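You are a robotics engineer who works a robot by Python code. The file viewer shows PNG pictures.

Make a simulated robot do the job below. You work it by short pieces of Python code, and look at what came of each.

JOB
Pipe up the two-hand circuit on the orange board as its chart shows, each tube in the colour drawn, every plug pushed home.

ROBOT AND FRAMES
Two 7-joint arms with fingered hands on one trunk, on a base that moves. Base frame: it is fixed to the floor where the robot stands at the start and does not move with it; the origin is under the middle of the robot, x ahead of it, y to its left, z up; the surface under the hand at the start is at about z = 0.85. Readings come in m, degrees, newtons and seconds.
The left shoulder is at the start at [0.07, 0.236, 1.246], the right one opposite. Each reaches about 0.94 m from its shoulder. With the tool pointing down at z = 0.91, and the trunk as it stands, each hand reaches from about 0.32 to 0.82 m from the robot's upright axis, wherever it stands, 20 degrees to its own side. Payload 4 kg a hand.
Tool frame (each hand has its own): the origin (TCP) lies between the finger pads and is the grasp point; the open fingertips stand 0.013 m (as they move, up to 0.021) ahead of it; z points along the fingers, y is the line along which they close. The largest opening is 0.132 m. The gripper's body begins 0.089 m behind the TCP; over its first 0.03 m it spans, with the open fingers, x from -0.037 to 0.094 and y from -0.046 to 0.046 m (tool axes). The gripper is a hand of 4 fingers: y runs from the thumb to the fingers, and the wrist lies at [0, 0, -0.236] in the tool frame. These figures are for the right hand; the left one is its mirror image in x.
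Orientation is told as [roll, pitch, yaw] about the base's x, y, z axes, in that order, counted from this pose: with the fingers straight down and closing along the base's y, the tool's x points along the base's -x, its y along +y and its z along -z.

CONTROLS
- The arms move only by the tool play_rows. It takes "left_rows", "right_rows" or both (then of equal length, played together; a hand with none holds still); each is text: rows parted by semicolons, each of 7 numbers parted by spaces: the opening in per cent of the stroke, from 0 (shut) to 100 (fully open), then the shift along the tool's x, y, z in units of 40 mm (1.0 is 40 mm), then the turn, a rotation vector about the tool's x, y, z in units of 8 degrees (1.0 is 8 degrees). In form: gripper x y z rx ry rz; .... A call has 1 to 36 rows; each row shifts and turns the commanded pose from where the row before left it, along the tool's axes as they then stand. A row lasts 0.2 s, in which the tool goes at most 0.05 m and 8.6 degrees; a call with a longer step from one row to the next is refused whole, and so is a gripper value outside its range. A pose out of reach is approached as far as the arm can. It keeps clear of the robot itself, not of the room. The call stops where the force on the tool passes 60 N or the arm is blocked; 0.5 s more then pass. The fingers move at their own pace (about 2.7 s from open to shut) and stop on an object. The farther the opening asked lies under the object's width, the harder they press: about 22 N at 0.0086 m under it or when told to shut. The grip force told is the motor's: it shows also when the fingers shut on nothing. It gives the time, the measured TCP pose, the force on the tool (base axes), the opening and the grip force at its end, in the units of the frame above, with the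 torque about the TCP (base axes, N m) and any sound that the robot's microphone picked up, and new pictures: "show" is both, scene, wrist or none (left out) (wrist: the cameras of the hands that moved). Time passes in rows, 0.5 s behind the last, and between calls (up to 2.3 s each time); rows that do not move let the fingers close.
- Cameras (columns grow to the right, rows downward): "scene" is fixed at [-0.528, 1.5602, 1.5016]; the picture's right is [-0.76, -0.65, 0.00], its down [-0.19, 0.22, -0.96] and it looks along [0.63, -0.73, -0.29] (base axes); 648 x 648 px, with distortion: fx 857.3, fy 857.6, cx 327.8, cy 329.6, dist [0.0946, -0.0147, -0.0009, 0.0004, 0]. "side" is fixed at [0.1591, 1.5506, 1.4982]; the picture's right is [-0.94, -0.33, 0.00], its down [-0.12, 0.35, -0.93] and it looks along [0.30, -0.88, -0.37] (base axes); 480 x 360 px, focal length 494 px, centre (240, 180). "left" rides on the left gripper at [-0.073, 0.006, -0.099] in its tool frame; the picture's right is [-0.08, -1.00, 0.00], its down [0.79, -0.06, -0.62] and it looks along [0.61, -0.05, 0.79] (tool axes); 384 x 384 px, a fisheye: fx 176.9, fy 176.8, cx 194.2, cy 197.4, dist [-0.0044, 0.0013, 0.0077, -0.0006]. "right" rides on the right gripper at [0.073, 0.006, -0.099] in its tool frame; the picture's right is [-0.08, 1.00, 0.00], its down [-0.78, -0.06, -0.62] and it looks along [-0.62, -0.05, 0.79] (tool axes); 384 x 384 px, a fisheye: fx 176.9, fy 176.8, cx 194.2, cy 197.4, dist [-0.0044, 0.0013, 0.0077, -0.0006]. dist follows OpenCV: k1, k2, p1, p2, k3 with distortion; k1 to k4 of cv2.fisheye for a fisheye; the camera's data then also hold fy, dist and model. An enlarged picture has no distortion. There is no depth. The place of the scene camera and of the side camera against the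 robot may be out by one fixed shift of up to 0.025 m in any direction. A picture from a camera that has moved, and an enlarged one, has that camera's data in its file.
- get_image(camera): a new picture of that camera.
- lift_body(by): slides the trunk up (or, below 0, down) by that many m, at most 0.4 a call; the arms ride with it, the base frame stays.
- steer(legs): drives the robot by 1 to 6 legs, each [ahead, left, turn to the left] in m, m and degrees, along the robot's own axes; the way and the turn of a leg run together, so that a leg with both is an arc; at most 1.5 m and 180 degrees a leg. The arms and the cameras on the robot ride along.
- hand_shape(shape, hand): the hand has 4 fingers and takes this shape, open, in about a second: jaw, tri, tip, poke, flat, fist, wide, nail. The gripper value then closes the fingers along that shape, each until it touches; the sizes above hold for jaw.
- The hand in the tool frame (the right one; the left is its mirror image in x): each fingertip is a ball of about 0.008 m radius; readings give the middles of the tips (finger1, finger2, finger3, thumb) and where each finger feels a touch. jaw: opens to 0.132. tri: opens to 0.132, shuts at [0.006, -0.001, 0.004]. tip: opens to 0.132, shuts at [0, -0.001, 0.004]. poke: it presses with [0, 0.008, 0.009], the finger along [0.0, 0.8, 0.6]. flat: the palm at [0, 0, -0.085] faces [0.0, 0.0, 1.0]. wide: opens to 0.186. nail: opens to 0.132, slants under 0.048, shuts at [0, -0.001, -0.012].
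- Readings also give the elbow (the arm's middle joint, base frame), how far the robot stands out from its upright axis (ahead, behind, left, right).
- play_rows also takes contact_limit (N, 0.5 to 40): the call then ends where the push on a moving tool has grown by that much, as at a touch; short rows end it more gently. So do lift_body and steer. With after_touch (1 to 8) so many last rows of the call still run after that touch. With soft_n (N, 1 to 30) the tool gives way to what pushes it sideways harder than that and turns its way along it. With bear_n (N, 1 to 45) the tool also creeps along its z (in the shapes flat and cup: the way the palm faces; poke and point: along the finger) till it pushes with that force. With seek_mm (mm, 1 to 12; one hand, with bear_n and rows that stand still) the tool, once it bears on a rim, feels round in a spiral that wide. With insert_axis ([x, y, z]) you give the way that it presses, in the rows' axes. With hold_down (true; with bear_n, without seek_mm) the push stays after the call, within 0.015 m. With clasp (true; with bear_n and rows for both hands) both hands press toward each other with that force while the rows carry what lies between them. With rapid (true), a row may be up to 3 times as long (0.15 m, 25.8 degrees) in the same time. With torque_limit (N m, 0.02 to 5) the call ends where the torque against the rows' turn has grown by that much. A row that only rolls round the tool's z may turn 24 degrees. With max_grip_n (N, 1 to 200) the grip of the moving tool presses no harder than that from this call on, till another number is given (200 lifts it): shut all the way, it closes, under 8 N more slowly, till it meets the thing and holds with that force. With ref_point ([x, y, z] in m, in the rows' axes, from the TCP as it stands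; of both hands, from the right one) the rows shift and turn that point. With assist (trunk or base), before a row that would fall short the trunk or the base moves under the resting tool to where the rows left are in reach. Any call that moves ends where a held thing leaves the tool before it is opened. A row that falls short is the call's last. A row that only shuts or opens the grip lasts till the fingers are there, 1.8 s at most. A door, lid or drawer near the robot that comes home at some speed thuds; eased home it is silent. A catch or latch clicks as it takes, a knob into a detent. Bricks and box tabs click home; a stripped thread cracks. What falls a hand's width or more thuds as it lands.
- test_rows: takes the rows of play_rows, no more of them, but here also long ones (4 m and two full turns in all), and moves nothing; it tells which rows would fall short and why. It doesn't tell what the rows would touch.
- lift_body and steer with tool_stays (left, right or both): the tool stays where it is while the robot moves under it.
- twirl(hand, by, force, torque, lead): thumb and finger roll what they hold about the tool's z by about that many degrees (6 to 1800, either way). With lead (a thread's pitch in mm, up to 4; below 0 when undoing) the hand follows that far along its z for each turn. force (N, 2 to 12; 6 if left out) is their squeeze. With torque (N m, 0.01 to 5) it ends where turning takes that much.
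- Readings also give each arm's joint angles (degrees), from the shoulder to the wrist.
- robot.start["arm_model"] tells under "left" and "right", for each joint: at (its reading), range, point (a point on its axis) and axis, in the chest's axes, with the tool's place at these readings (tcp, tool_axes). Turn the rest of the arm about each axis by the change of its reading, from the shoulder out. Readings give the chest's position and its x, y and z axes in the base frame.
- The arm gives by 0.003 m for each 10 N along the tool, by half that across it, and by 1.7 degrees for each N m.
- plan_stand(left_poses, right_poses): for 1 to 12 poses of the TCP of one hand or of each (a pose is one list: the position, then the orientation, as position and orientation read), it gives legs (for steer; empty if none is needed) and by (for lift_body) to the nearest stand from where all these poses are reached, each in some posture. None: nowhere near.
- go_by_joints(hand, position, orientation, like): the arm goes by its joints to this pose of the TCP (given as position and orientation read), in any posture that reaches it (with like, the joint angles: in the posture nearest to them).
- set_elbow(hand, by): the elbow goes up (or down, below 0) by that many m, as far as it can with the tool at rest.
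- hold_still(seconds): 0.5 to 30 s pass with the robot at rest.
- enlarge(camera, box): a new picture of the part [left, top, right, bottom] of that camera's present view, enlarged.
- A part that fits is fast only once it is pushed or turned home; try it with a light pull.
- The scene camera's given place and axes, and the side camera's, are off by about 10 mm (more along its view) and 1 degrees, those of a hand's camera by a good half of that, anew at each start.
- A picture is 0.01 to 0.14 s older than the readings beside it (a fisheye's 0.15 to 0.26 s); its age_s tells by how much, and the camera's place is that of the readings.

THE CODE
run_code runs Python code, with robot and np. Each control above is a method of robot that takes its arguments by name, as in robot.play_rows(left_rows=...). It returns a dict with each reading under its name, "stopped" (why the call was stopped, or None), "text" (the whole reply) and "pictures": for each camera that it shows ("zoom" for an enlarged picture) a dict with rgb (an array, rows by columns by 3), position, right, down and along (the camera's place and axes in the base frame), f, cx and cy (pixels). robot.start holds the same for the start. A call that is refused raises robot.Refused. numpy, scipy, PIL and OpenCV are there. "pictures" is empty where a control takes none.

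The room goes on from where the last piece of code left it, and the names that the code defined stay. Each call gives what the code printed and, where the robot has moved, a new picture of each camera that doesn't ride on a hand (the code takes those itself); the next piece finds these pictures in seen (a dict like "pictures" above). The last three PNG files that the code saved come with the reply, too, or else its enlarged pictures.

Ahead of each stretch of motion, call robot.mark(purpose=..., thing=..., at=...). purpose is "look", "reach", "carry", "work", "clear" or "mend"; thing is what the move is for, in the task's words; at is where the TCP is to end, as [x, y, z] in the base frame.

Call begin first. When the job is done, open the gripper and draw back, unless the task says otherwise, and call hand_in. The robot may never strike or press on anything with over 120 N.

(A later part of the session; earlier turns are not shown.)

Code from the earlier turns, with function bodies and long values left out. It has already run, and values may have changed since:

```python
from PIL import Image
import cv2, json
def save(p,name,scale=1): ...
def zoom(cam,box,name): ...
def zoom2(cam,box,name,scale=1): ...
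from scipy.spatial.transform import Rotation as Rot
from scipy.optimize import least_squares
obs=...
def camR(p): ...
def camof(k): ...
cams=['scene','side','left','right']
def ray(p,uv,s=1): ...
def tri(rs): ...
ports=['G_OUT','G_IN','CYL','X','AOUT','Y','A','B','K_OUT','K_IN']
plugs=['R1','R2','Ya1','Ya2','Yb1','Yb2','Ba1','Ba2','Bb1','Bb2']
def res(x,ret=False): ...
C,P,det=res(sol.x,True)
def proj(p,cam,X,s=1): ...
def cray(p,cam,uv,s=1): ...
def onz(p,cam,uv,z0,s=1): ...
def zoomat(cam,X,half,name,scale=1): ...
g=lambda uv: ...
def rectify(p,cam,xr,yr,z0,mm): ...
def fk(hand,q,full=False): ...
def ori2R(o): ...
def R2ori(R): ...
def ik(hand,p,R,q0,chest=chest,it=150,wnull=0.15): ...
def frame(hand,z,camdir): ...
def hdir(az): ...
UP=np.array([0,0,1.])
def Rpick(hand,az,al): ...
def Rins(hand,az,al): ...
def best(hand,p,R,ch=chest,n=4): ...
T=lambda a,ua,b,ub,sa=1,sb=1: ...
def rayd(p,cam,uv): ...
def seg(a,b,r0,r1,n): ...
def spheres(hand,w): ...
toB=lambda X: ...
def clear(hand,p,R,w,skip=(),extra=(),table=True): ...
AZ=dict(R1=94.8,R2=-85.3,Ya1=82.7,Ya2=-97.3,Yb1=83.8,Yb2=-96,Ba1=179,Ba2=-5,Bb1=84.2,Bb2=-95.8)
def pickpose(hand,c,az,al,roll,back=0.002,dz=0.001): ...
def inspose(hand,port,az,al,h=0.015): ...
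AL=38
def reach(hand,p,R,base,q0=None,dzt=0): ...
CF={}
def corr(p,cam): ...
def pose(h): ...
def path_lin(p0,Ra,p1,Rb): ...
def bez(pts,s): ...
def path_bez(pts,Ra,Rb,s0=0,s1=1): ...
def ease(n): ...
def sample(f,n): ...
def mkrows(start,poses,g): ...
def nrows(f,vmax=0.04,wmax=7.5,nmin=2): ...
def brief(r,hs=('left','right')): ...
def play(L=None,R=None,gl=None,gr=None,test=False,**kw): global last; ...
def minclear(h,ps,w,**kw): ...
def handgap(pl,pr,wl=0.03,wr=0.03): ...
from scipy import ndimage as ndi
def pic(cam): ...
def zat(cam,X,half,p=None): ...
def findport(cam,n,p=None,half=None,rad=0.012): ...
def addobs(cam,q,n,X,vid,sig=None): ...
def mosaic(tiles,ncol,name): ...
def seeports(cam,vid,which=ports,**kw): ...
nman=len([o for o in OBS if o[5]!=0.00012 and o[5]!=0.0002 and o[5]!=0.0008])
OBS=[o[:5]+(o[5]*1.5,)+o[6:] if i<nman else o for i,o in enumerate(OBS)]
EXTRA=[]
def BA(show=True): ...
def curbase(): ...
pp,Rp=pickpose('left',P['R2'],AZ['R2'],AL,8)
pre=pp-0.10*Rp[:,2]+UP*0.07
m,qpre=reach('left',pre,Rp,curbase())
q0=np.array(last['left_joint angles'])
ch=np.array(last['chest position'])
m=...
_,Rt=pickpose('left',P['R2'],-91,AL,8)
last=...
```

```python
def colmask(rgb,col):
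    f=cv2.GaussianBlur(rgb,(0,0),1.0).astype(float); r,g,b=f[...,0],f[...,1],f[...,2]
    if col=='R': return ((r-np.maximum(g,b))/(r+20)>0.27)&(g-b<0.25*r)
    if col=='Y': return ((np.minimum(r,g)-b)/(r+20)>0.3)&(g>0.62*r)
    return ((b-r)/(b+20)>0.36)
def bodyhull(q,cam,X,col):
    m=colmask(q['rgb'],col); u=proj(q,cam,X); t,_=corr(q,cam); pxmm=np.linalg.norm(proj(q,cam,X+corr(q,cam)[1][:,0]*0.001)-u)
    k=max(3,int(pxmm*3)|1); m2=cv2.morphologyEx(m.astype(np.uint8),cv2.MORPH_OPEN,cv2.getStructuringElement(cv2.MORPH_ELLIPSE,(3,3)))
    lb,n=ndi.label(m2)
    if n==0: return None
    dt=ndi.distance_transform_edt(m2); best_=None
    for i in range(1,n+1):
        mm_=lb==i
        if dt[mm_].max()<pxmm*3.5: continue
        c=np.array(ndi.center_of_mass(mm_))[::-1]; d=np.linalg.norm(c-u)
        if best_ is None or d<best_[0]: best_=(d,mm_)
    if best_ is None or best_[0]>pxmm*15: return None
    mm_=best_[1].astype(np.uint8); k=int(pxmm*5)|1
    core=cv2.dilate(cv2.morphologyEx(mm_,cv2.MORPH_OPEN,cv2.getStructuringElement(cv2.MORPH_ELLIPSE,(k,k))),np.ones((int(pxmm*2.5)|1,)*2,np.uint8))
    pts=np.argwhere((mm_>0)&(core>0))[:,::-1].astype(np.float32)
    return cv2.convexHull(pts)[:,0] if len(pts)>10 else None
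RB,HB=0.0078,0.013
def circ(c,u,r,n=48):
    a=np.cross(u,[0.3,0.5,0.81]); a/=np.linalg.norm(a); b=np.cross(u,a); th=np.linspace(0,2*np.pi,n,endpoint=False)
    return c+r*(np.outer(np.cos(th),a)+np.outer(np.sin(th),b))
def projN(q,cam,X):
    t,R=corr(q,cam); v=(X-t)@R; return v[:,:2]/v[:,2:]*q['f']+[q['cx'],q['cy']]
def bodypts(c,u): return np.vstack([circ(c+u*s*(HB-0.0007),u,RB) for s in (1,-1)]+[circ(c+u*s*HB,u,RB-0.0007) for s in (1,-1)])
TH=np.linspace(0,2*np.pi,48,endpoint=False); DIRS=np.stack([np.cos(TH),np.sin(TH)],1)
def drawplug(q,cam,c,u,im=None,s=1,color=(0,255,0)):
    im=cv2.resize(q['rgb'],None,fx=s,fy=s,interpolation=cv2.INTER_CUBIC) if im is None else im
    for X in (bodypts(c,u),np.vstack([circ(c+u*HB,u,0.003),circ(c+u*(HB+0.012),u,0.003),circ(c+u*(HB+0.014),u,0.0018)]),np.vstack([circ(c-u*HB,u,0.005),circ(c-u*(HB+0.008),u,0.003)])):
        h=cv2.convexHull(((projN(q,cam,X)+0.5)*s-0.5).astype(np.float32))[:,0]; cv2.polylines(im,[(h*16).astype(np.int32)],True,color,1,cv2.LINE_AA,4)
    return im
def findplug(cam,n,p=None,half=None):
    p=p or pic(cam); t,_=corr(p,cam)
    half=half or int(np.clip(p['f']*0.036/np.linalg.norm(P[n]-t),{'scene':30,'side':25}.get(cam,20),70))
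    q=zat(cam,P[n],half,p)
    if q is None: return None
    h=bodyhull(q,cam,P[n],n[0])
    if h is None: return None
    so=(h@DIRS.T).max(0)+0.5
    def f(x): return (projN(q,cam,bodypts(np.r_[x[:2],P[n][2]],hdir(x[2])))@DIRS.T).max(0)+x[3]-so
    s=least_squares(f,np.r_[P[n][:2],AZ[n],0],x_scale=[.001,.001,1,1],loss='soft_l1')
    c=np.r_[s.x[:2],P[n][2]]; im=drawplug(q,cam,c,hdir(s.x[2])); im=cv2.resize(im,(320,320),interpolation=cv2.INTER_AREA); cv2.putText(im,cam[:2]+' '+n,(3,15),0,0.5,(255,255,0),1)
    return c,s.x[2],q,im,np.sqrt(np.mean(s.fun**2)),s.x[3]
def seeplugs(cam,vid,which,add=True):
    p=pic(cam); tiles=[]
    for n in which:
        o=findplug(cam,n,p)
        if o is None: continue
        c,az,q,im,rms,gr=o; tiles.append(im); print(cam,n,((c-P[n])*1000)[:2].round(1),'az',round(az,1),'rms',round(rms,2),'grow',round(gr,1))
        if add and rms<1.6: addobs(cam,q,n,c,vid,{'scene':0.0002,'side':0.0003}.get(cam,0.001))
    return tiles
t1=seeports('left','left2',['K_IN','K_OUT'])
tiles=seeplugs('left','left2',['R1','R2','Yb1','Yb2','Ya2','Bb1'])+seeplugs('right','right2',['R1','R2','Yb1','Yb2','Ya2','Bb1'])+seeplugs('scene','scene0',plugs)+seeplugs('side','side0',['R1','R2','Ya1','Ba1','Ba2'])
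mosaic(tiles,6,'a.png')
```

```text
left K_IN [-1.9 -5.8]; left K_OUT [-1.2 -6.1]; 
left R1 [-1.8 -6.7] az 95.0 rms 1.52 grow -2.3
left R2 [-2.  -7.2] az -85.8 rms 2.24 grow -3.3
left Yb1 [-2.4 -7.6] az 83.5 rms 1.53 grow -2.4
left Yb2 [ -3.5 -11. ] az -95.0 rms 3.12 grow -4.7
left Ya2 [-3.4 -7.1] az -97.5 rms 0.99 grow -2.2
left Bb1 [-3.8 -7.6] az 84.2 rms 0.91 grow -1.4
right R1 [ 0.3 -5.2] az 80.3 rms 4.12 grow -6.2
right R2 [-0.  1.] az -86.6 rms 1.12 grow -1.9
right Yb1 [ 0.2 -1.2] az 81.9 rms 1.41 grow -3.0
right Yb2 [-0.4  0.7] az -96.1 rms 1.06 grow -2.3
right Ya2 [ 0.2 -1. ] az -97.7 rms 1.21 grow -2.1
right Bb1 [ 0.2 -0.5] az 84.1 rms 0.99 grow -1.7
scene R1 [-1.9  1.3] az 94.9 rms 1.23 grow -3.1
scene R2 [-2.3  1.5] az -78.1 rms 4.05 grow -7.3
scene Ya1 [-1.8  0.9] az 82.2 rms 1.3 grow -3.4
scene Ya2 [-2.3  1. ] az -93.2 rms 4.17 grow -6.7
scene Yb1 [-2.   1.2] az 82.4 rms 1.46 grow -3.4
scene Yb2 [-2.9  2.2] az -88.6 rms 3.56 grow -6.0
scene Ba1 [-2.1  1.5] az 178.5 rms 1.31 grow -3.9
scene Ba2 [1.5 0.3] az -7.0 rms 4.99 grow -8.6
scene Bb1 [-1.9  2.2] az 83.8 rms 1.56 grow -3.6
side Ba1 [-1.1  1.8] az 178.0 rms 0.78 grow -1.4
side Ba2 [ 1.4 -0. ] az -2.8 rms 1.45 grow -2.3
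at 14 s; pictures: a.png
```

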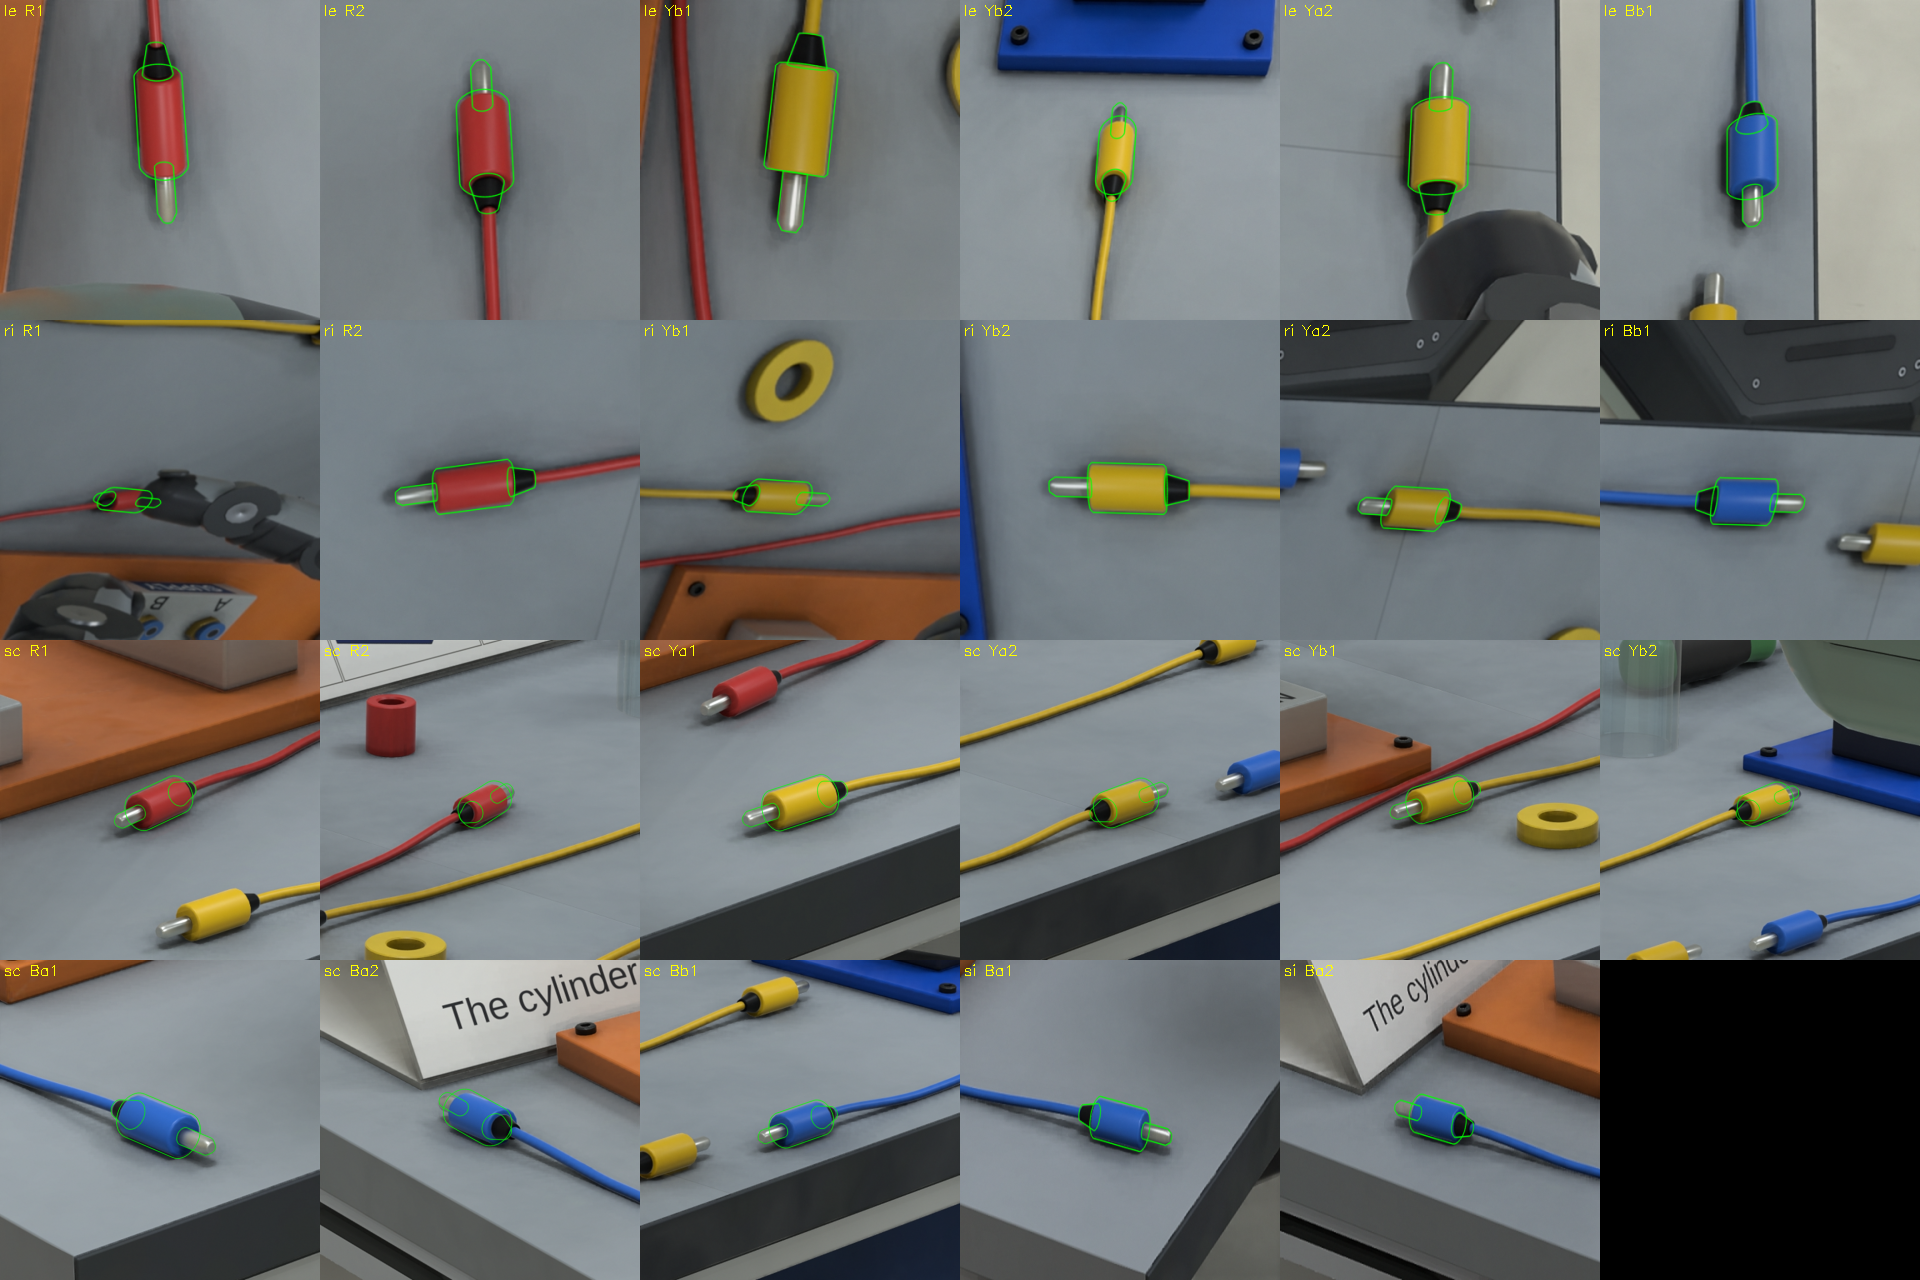

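```python
RB,HB=0.007,0.013
BA()
_=seeports('left','left2b',['K_IN','K_OUT']); OBS=[o for o in OBS if o[6]!='left2b']
_=seeplugs('left','left2',['R1','R2','Yb1','Yb2','Ya2','Bb1'],add=False)
print(robot.test_rows(left_rows='100 0 0 0.5 0 0 0')['text'])
```

```text
scene [ 9.6  6.4 12.9] [0.13 0.11 0.07]
side [7.7 5.  5.3] [ 0.28  0.53 -0.07]
left [-2.2 -0.5  1.6] [-0.23 -0.5  -0.  ]
right [ -4.2   1.9 -12.5] [-0.16 -0.66 -0.17]
{'G_OUT': [0.8036, 0.4967, 0.9039], 'G_IN': [0.7439, 0.5036, 0.9039], 'CYL': [0.8888, 0.4065, 0.9039], 'X': [0.8025, 0.356, 0.9039], 'AOUT': [0.7968, 0.3064, 0.9039], 'Y': [0.791, 0.2566, 0.9039], 'A': [0.7151, 0.3407, 0.9039], 'B': [0.7094, 0.2911, 0.904], 'K_OUT': [0.7602, 0.1193, 0.9039], 'K_IN': [0.7005, 0.126, 0.9039], 'R1': [0.6171, 0.2571, 0.8611], 'R2': [0.6437, -0.0806, 0.8612], 'Ya1': [0.5209, 0.3346, 0.8611], 'Ya2': [0.4765, -0.0014, 0.861], 'Yb1': [0.6046, 0.111, 0.8611], 'Yb2': [0.5667, -0.2253, 0.8611], 'Ba1': [0.5622, 0.6157, 0.861], 'Ba2': [0.9006, 0.6071, 0.8611], 'Bb1': [0.4555, -0.074, 0.8609], 'Bb2': [0.4195, -0.4106, 0.861]}
worst [('right0', 'AOUT', np.float64(4.8)), ('right0', 'X', np.float64(4.3)), ('right0', 'G_IN', np.float64(3.9)), ('right0', 'A', np.float64(3.8)), ('right0', 'R1', np.float64(3.4))] views max 0.0002 0.05
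left K_IN [-0.1 -0.1]; left K_OUT [ 0.  -0.1]; 
left R1 [ 0.  -0.2] az 95.0 rms 1.88 grow 0.3
left R2 [ 0.3 -0.5] az -85.4 rms 2.72 grow -0.6
left Yb1 [-0.1 -0.3] az 83.9 rms 0.54 grow 0.1
left Yb2 [ 0.2 -2.3] az -94.5 rms 3.17 grow -2.8
left Ya2 [0.  0.2] az -97.9 rms 1.03 grow 0.2
left Bb1 [ 0.  -0.1] az 84.0 rms 0.62 grow 0.8
every row is in reach
left fingertips at the last pose, as now bent (base frame): [[0.729, 0.067, 1.077], [0.705, 0.069, 1.045], [0.734, 0.095, 1.041], [0.556, 0.072, 1.025]]
at 14 s; pictures: scene, side, 142_zoom.png, 143_zoom.png, 144_zoom.png
```

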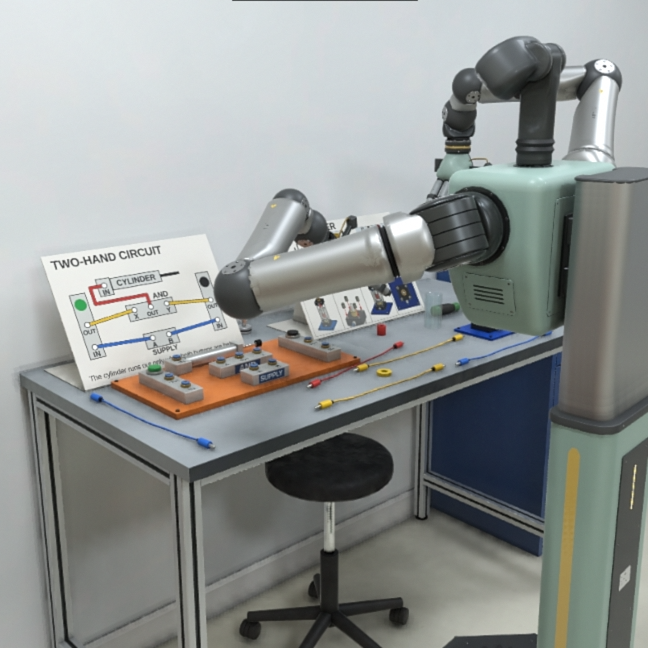

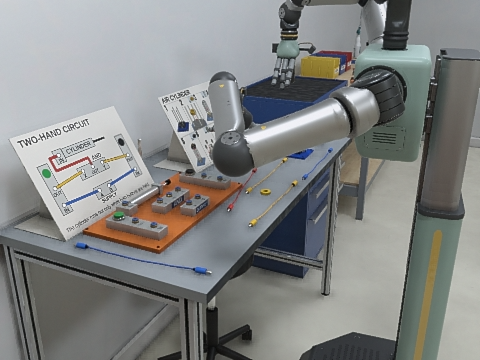

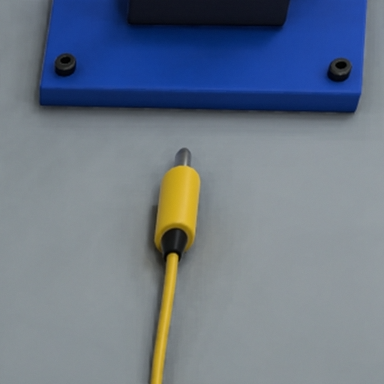

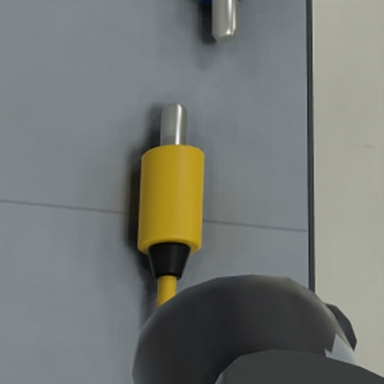

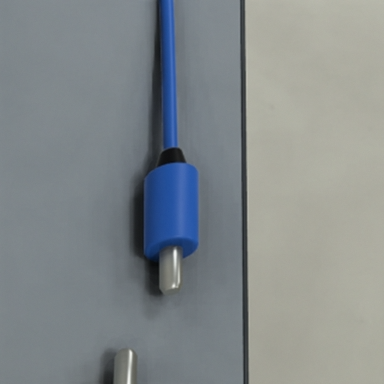

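```python
ALP=42; ROLL=4.5
zt=P['R2'][2]-0.007
pp,Rp=pickpose('left',P['R2'],AZ['R2'],ALP,ROLL,dz=0.0027)
p0,Ra=pose('left'); p1=pp+UP*0.032
f=path_bez([p0,p1+np.array([0,0.02,0.06]),p1],Ra,Rp); ps=sample(f,12)
print(minclear('left',ps,0.06)); print(play(L=ps,gl=20,test=True))
robot.mark(purpose='reach',thing='red tube, right-hand plug',at=pp.tolist())
r=play(L=ps,gl=np.linspace(100,20,13)[1:].clip(20,100)); brief(r,['left']); print(p1,R2ori(Rp),r['left_fingertips'],r['left_elbow'])
t1=seeports('left','left3',['K_IN','K_OUT'])
tiles=seeplugs('left','left3',['R2','Yb2','Ya2','Bb1','Yb1'])
save(pic('left'),'a.png',2); mosaic(tiles,5,'b.png')
```

```text
(np.float64(33.5), 'table', 'idle', 11)
every row is in reach
left fingertips at the last pose, as now bent (base frame): [[0.744, -0.076, 0.93], [0.718, -0.074, 0.9], [0.744, -0.045, 0.896], [0.568, -0.086, 0.89]]
stopped: None t 16.9 {}
left ('position', [0.6438, -0.0767, 0.8982]) ('orientation', [6.2, -47.9, -89.8]) ('force', [0.4, -0.1, 0.1]) ('width', 0.0317) ('finger_force', 8.2) ('joint angles', [59.4, 11.2, -74.1, 90.1, -48.4, -16.6, 148.6])
[ 0.6441 -0.0759  0.8984] [  6.7082 -47.8042 -90.28  ] [[-0.0233, 0.099, -0.0086], [-0.0006, 0.0204, 0.0047], [0.0239, 0.0989, -0.0092], [0.0001, -0.0241, 0.0029]] [0.5162, 0.4215, 1.0775]

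left R2 [-0.3 -0.2] az -85.5 rms 0.47 grow 0.5
left Yb2 [ 0.1 -1.9] az -95.4 rms 4.28 grow -4.0
left Ya2 [-0.1 -0.3] az -98.0 rms 0.55 grow 0.0
left Bb1 [ 0.  -0.7] az 84.6 rms 0.37 grow 0.5
at 17 s; pictures: scene, side, a.png, b.png
```

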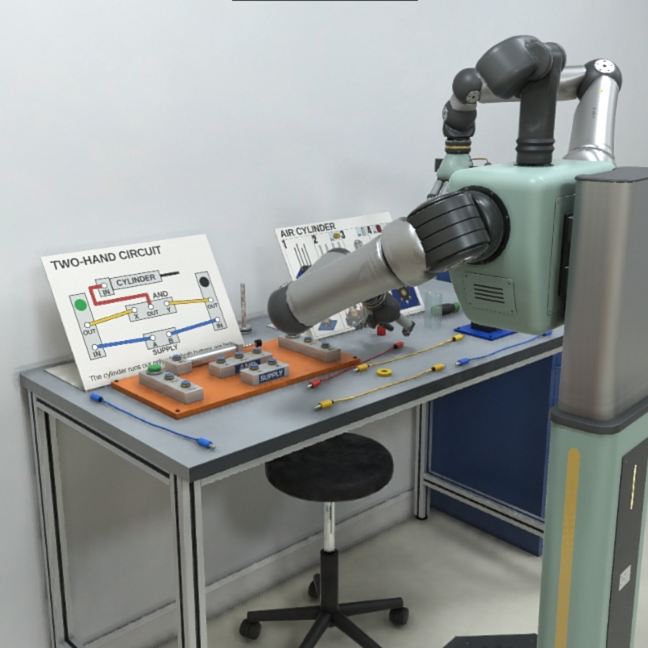

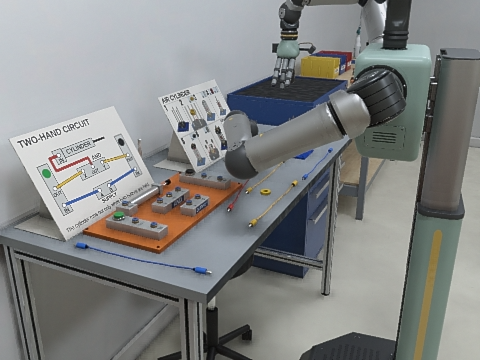

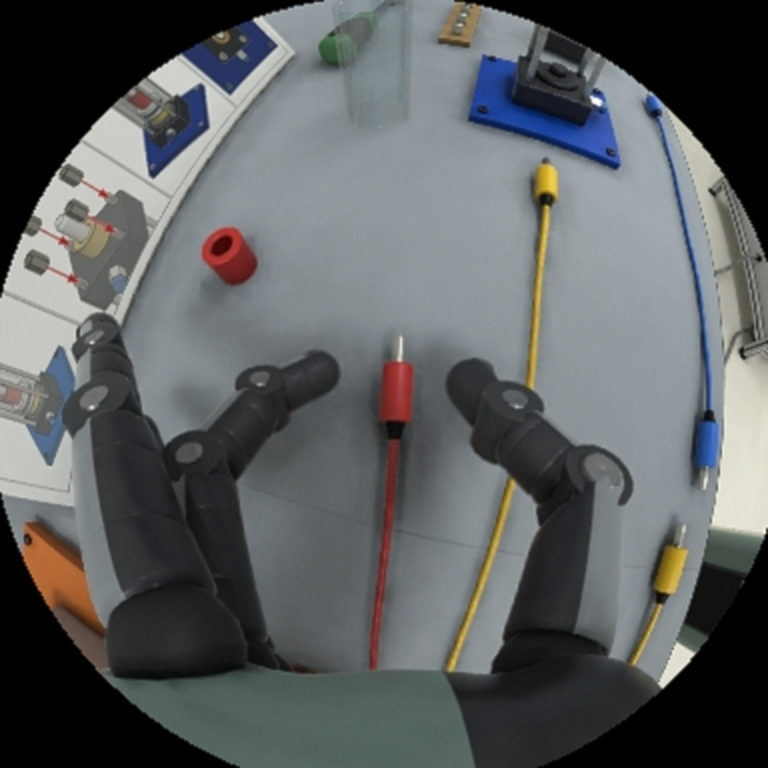

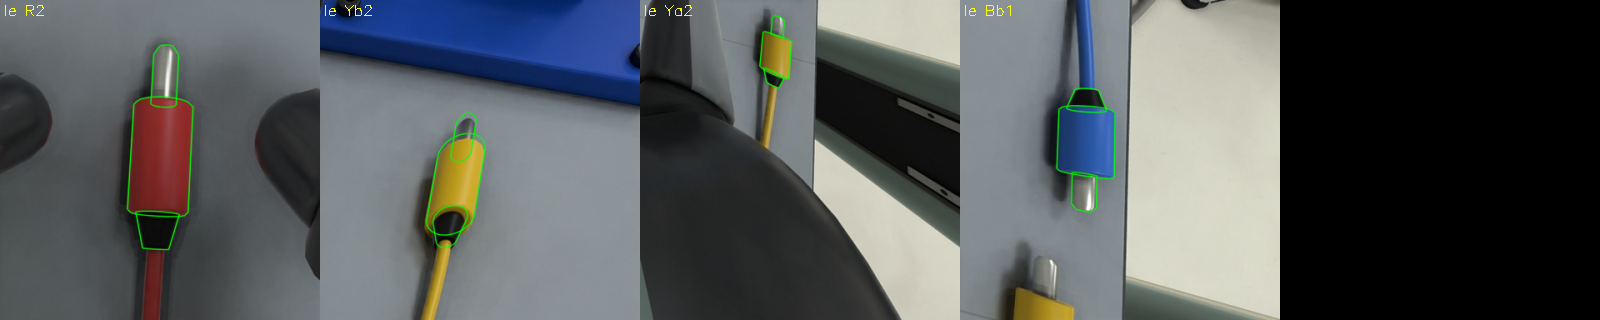

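```python
BA(False); print(CF['left']*1000,P['R2'],P['A'])
p,R=pose('left'); q=zat('left',p+R@np.array([0,0,-0.015]),95); s=2.5
im=cv2.resize(q['rgb'],None,fx=s,fy=s,interpolation=cv2.INTER_CUBIC)
t,Rc=corr(q,'left')
for tp in [(0,0.0205,0.0047),(0,-0.0225,0.0035)]:
    X=p+R@np.array(tp); u=(projN(q,'left',X[None])[0]+0.5)*s-0.5; rr=0.008/np.linalg.norm(X-t)*q['f']*s
    cv2.circle(im,tuple(u.round().astype(int)),int(rr),(0,255,0),1,cv2.LINE_AA); print(u,rr)
Image.fromarray(im).save('a.png')
qq=q
```

```text
[-2.3673 -0.4301  1.6511 -3.4078 -8.4794  0.2885] [ 0.6436 -0.0808  0.861 ] [0.7153 0.3407 0.9038]
[360.073  378.9158] 44.127281030092206
[598.7518 397.4901] 43.55600180146476
at 17 s; pictures: a.png
```

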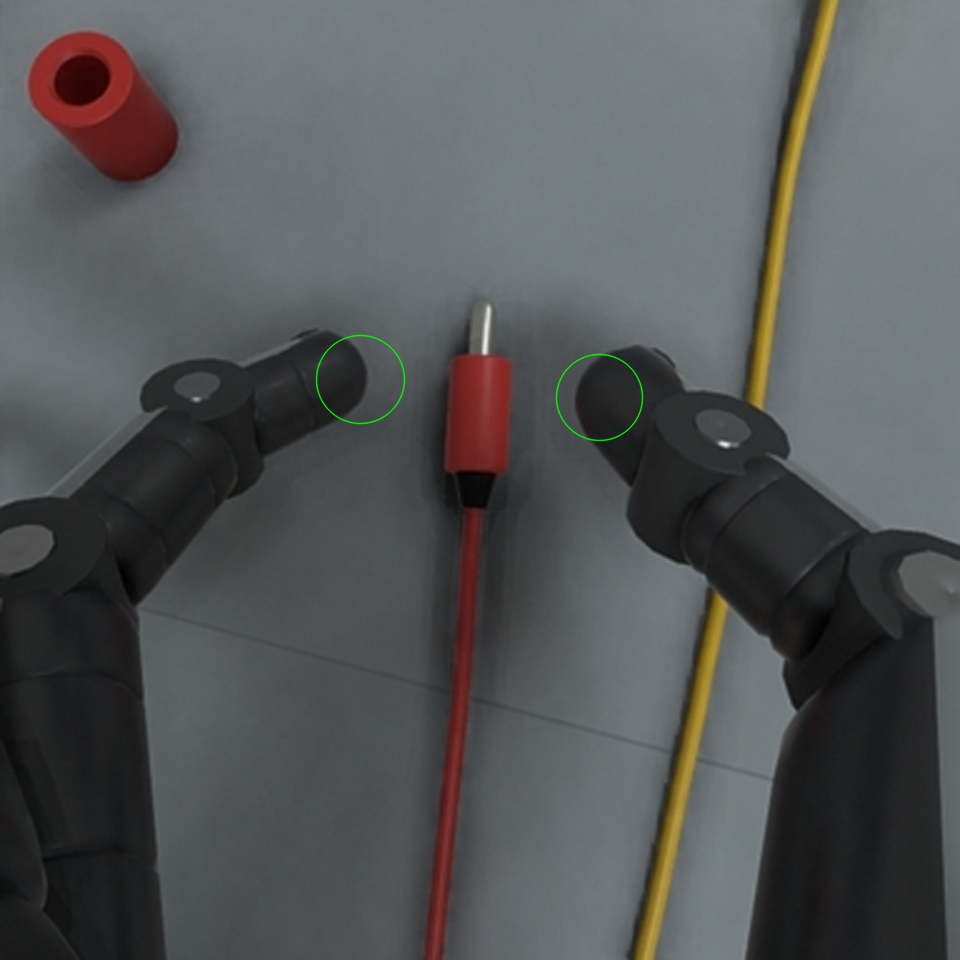

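```python
pp,Rp=pickpose('left',P['R2'],-85.4,ALP,ROLL,dz=0.0027)
p0,Ra=pose('left')
hs=[0.026,0.020,0.015,0.010,0.006,0.0035,0.002,0.001,0,-0.001,-0.002]
ps=[(pp+UP*h,Rp) for h in hs]
r=play(L=ps,gl=18,contact_limit=2.5); print(r['text']); print(pp)
p,R=pose('left'); q=zat('left',p,70); s=2.5
im=cv2.resize(q['rgb'],None,fx=s,fy=s,interpolation=cv2.INTER_CUBIC); t,Rc=corr(q,'left')
for tp in [r['left_fingertips'][1],r['left_fingertips'][3]]:
    X=p+R@np.array(tp); u=(projN(q,'left',X[None])[0]+0.5)*s-0.5; rr=0.008/np.linalg.norm(X-t)*q['f']*s
    cv2.circle(im,tuple(u.round().astype(int)),int(rr),(0,255,0),1,cv2.LINE_AA); print(X)
Image.fromarray(im).save('a.png'); qq=q
```

```text
t: 19.7
left_position: [0.6434, -0.076, 0.8657]
left_orientation: [6.6, -47.5, -90.7]
left_force: [0.3, 0.1, 0.9]
left_wrist_torque: [-0.01, 0.02, -0.02]
left_width: 0.0232
left_finger_force: 0.1
left_shape: tip
left_fingertips: [[-0.0229, 0.1035, -0.0114], [-0.0003, 0.0201, 0.0051], [0.0233, 0.1035, -0.0117], [-0.0004, -0.0215, 0.0037]]
left_touch: [-, -, -, [0.006, -0.0239, 0.0149]]
left_joint angles: [57.0, 10.9, -75.6, 87.2, -45.6, -16.1, 144.1]
left_elbow: [0.5069, 0.4197, 1.0632]
right_position: [0.5536, -0.1726, 1.1644]
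right_orientation: [0.0, 0.1, -0.1]
right_force: [0.6, 0.1, -0.8]
right_wrist_torque: [0.0, -0.08, 0.02]
right_width: 0.132
right_finger_force: 0.0
right_shape: tip
right_fingertips: [[0.0232, 0.1017, -0.011], [-0.0007, 0.0739, 0.0041], [-0.0235, 0.1023, -0.0116], [0.0008, -0.0755, 0.0042]]
right_joint angles: [161.3, 50.2, -137.2, 120.0, -84.1, 40.8, 53.6]
right_elbow: [0.3082, -0.3413, 1.4638]
left joints allow a turn about the tool's z of: [360.0, -60.0]
trunk travel left (down, up): [-0.725, 0.215]
robot x, y, heading: [0.1412, 0.1474, -0.3]
stands out: [0.614, 0.288, 0.34, 0.574]
chest position: [0.1452, 0.1473, 1.2452]
chest axes: [[1.0, -0.0025, -0.0031], [0.0025, 1.0, 0.0013], [0.0031, -0.0013, 1.0]]
stopped in row 11 (left hand): the force on the tool changed by as much as was asked; the commanded pose now lies on the row's line, as far along as the tool got
[ 0.644  -0.0762  0.8661]
[ 0.6639 -0.0785  0.8641]
[ 0.6224 -0.0805  0.8618]
at 20 s; pictures: scene, side, a.png
```

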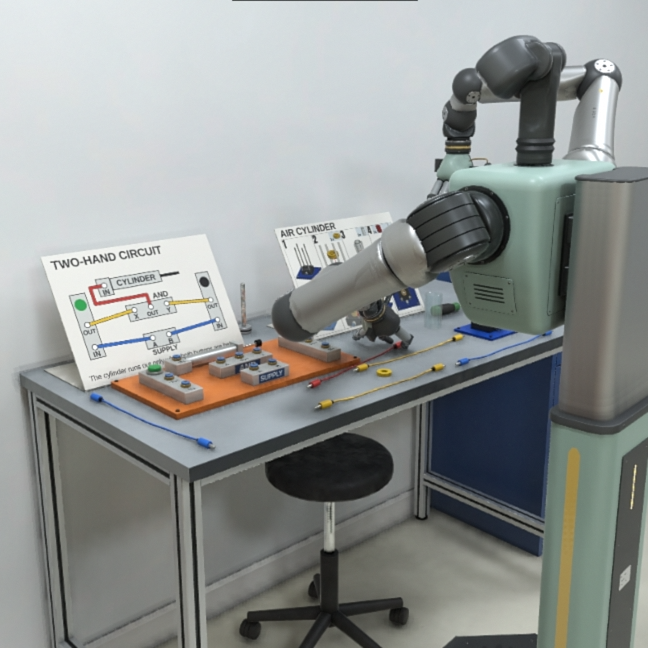

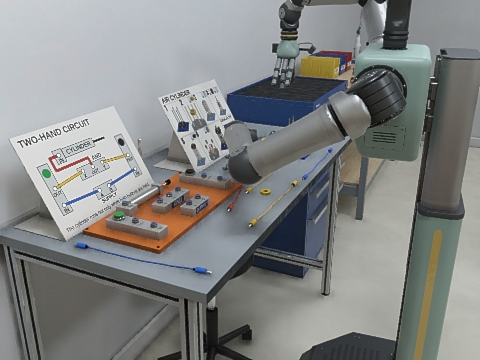

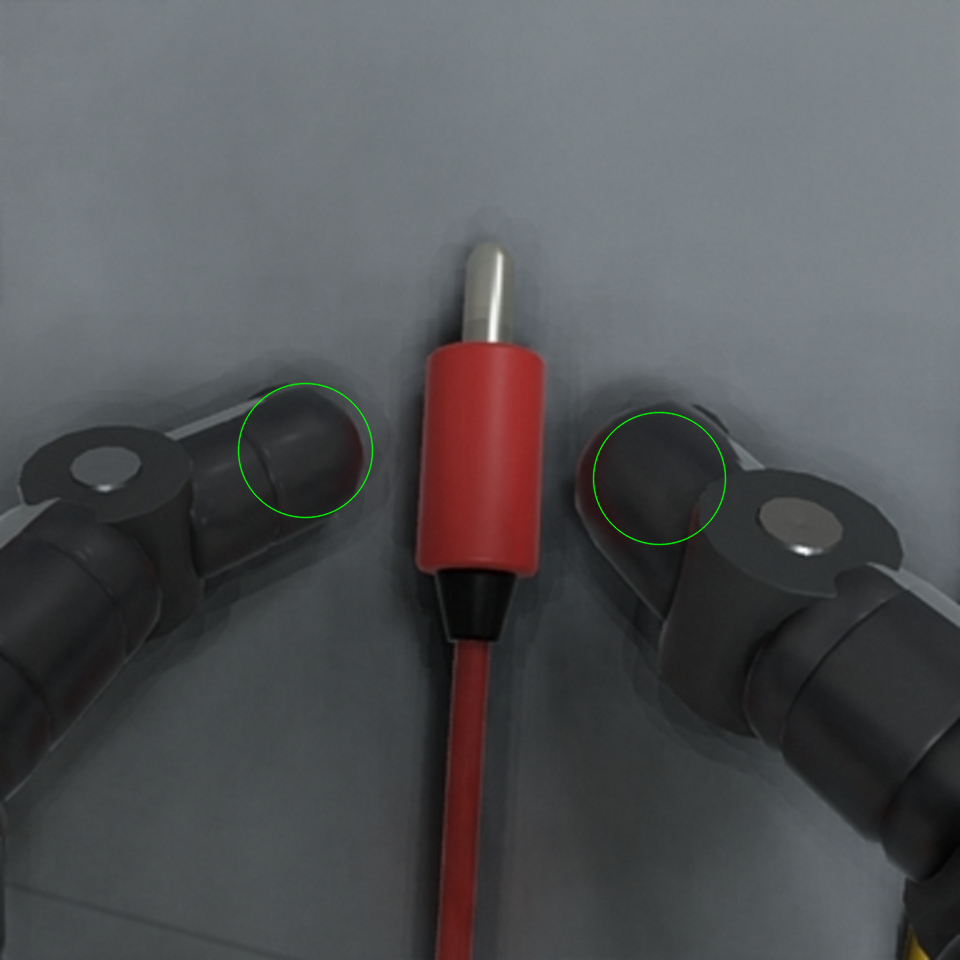

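```python
def tipsover(q,cam,im,s,hand):
    p,R=pose(hand); t,_=corr(q,cam)
    for tp,rr in zip(last[hand+'_fingertips'],(.008,.008,.008,.009)):
        X=p+R@np.array(tp); u=(projN(q,cam,X[None])[0]+0.5)*s-0.5; r_=np.linalg.norm(proj(q,cam,X+corr(q,cam)[1][:,0]*rr)-proj(q,cam,X))*s
        cv2.circle(im,tuple(int(v) for v in u.round()),int(r_),(0,255,255),1,cv2.LINE_AA)
    return im
for cam,half,s,nm in (('scene',30,1.5,'a.png'),('right',22,2.5,'b.png'),('side',25,2,'c.png')):
    q=zat(cam,P['R2'],half); im=drawplug(q,cam,P['R2'],hdir(-85.4),s=s); tipsover(q,cam,im,s,'left'); Image.fromarray(im).save(nm)
p,R=pose('left'); print(p+R@np.array(last['left_touch'][3]) if not isinstance(last['left_touch'],str) else last['left_touch'])
```

```text
[ 0.6213 -0.0846  0.8494]
at 20 s; pictures: a.png, b.png, c.png
```

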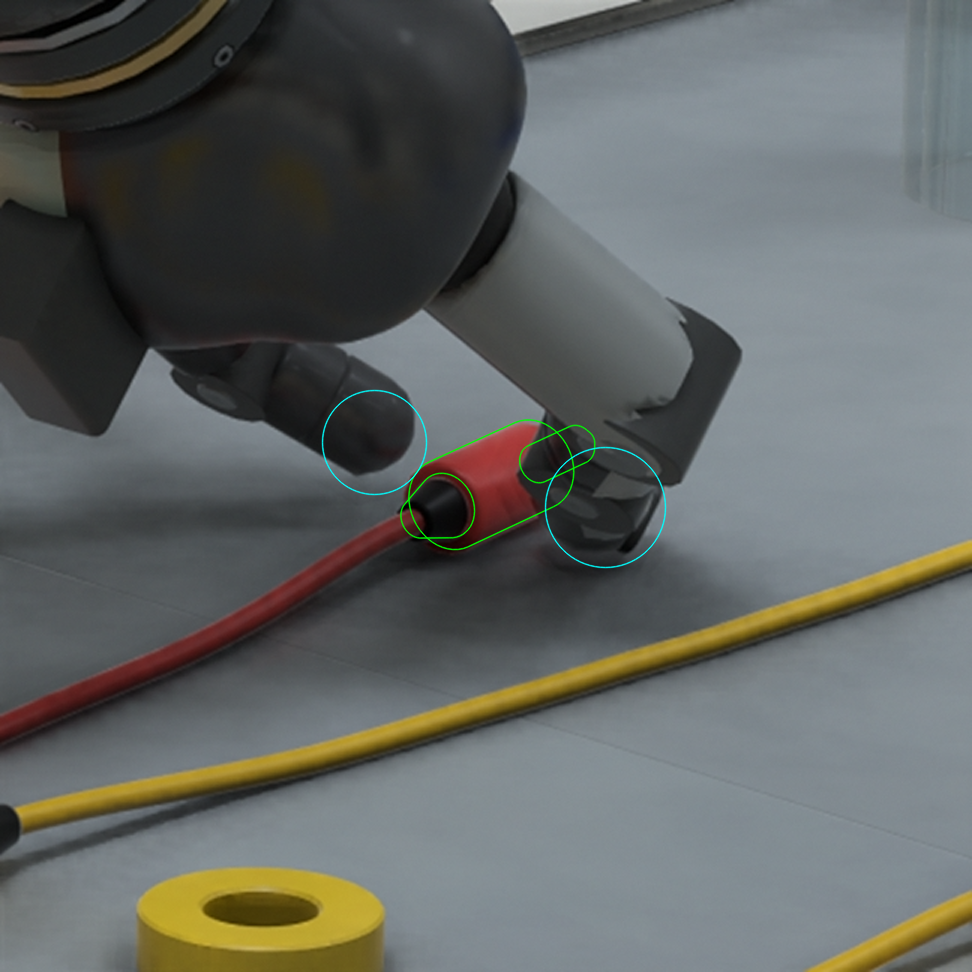

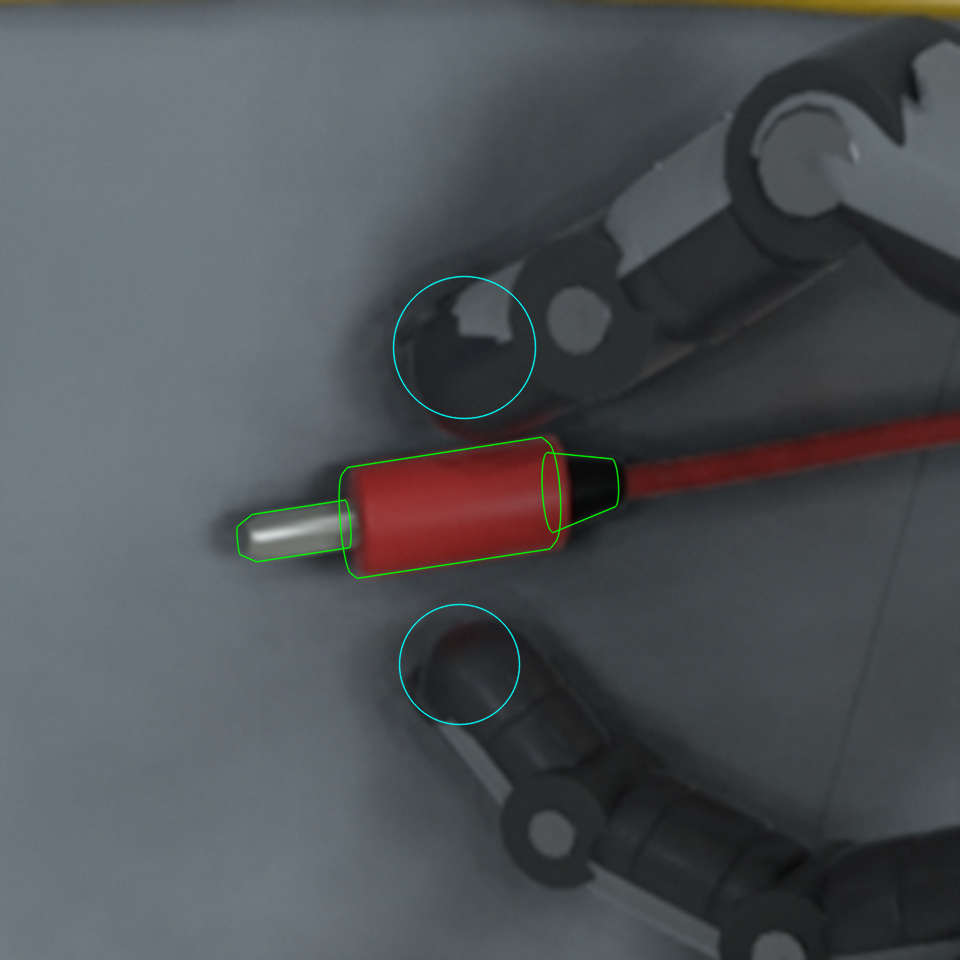

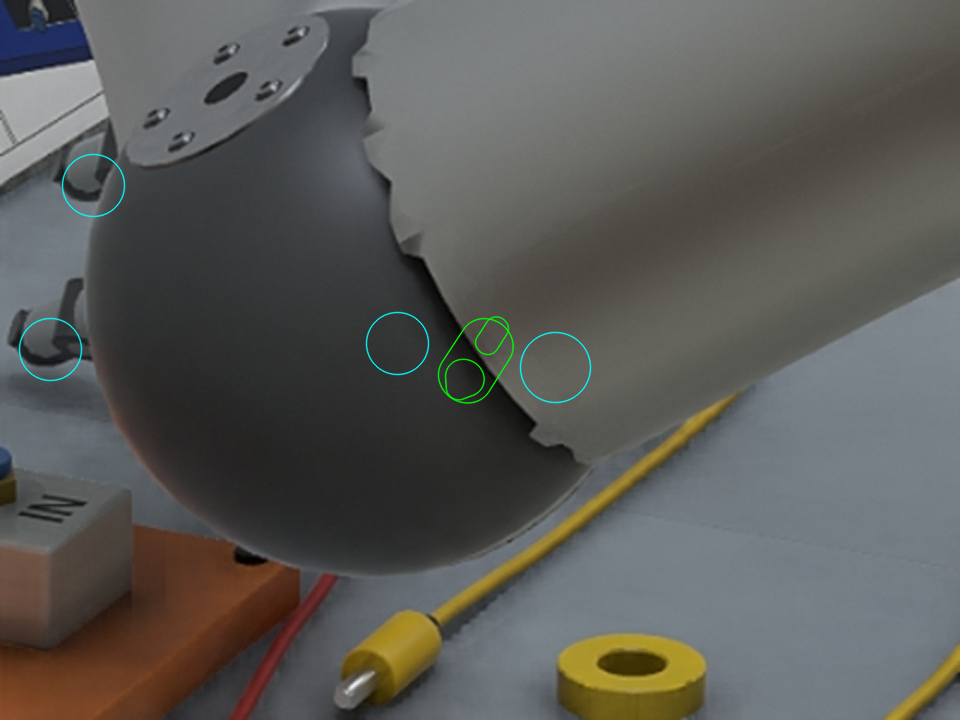

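```python
p0,Ra=pose('left')
_,Rb=pickpose('left',P['R2'],-85.4,ALP,3.2)
p1=p0+np.array([0.0003,0.0007,-0.0012])
ps=sample(path_lin(p0,Ra,p1,Rb),2); ps=ps+[ps[-1]]*2
r=play(L=ps,gl=0); print(r['text'])
def handview(h,name,half=45,s=2.5,X=None):
    p,R=pose(h); q=zat(h,p if X is None else X,half); save(q,name,s); return q
q=handview('left','a.png')
q=zat('scene',P['R2'],30); save(q,'b.png',1.5)
```

```text
t: 20.9
left_position: [0.6441, -0.0756, 0.8651]
left_orientation: [5.4, -48.1, -89.3]
left_force: [0.1, -1.1, 3.0]
left_mean force: [-0.57, -0.11, 2.09]
left_wrist_torque: [-0.05, 0.0, 0.0]
left_width: 0.0086
left_finger_force: 22.3
left_shape: tip
left_fingertips: [[-0.0228, 0.0977, -0.0092], [0.0006, 0.0108, 0.0043], [0.0226, 0.0985, -0.0096], [0.0005, -0.0108, 0.0027]]
left_touch: [-, [0.0006, 0.0063, 0.0055], -, [0.0018, -0.0061, 0.0052]]
left_joint angles: [56.5, 11.1, -75.3, 86.9, -45.3, -15.6, 144.2]
left_elbow: [0.5062, 0.421, 1.0619]
right_position: [0.5536, -0.1729, 1.1644]
right_orientation: [0.0, 0.1, -0.1]
right_force: [0.5, 0.7, -1.1]
right_mean force: [0.17, -0.15, -0.16]
right_wrist_torque: [0.01, 0.01, -0.02]
right_width: 0.132
right_finger_force: 0.1
right_shape: tip
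right_fingertips: [[0.0232, 0.1017, -0.011], [-0.0007, 0.0739, 0.0041], [-0.0235, 0.1023, -0.0116], [0.0008, -0.0755, 0.0042]]
right_joint angles: [161.3, 50.2, -137.2, 119.9, -84.0, 40.8, 53.6]
right_elbow: [0.3082, -0.3413, 1.4638]
left joints allow a turn about the tool's z of: [360.0, -60.0]
trunk travel left (down, up): [-0.725, 0.215]
robot x, y, heading: [0.1412, 0.1474, -0.3]
stands out: [0.611, 0.288, 0.342, 0.574]
chest position: [0.1451, 0.1471, 1.2452]
chest axes: [[1.0, -0.0025, -0.003], [0.0025, 1.0, 0.0015], [0.003, -0.0015, 1.0]]
at 21 s; pictures: scene, side, a.png, b.png
```

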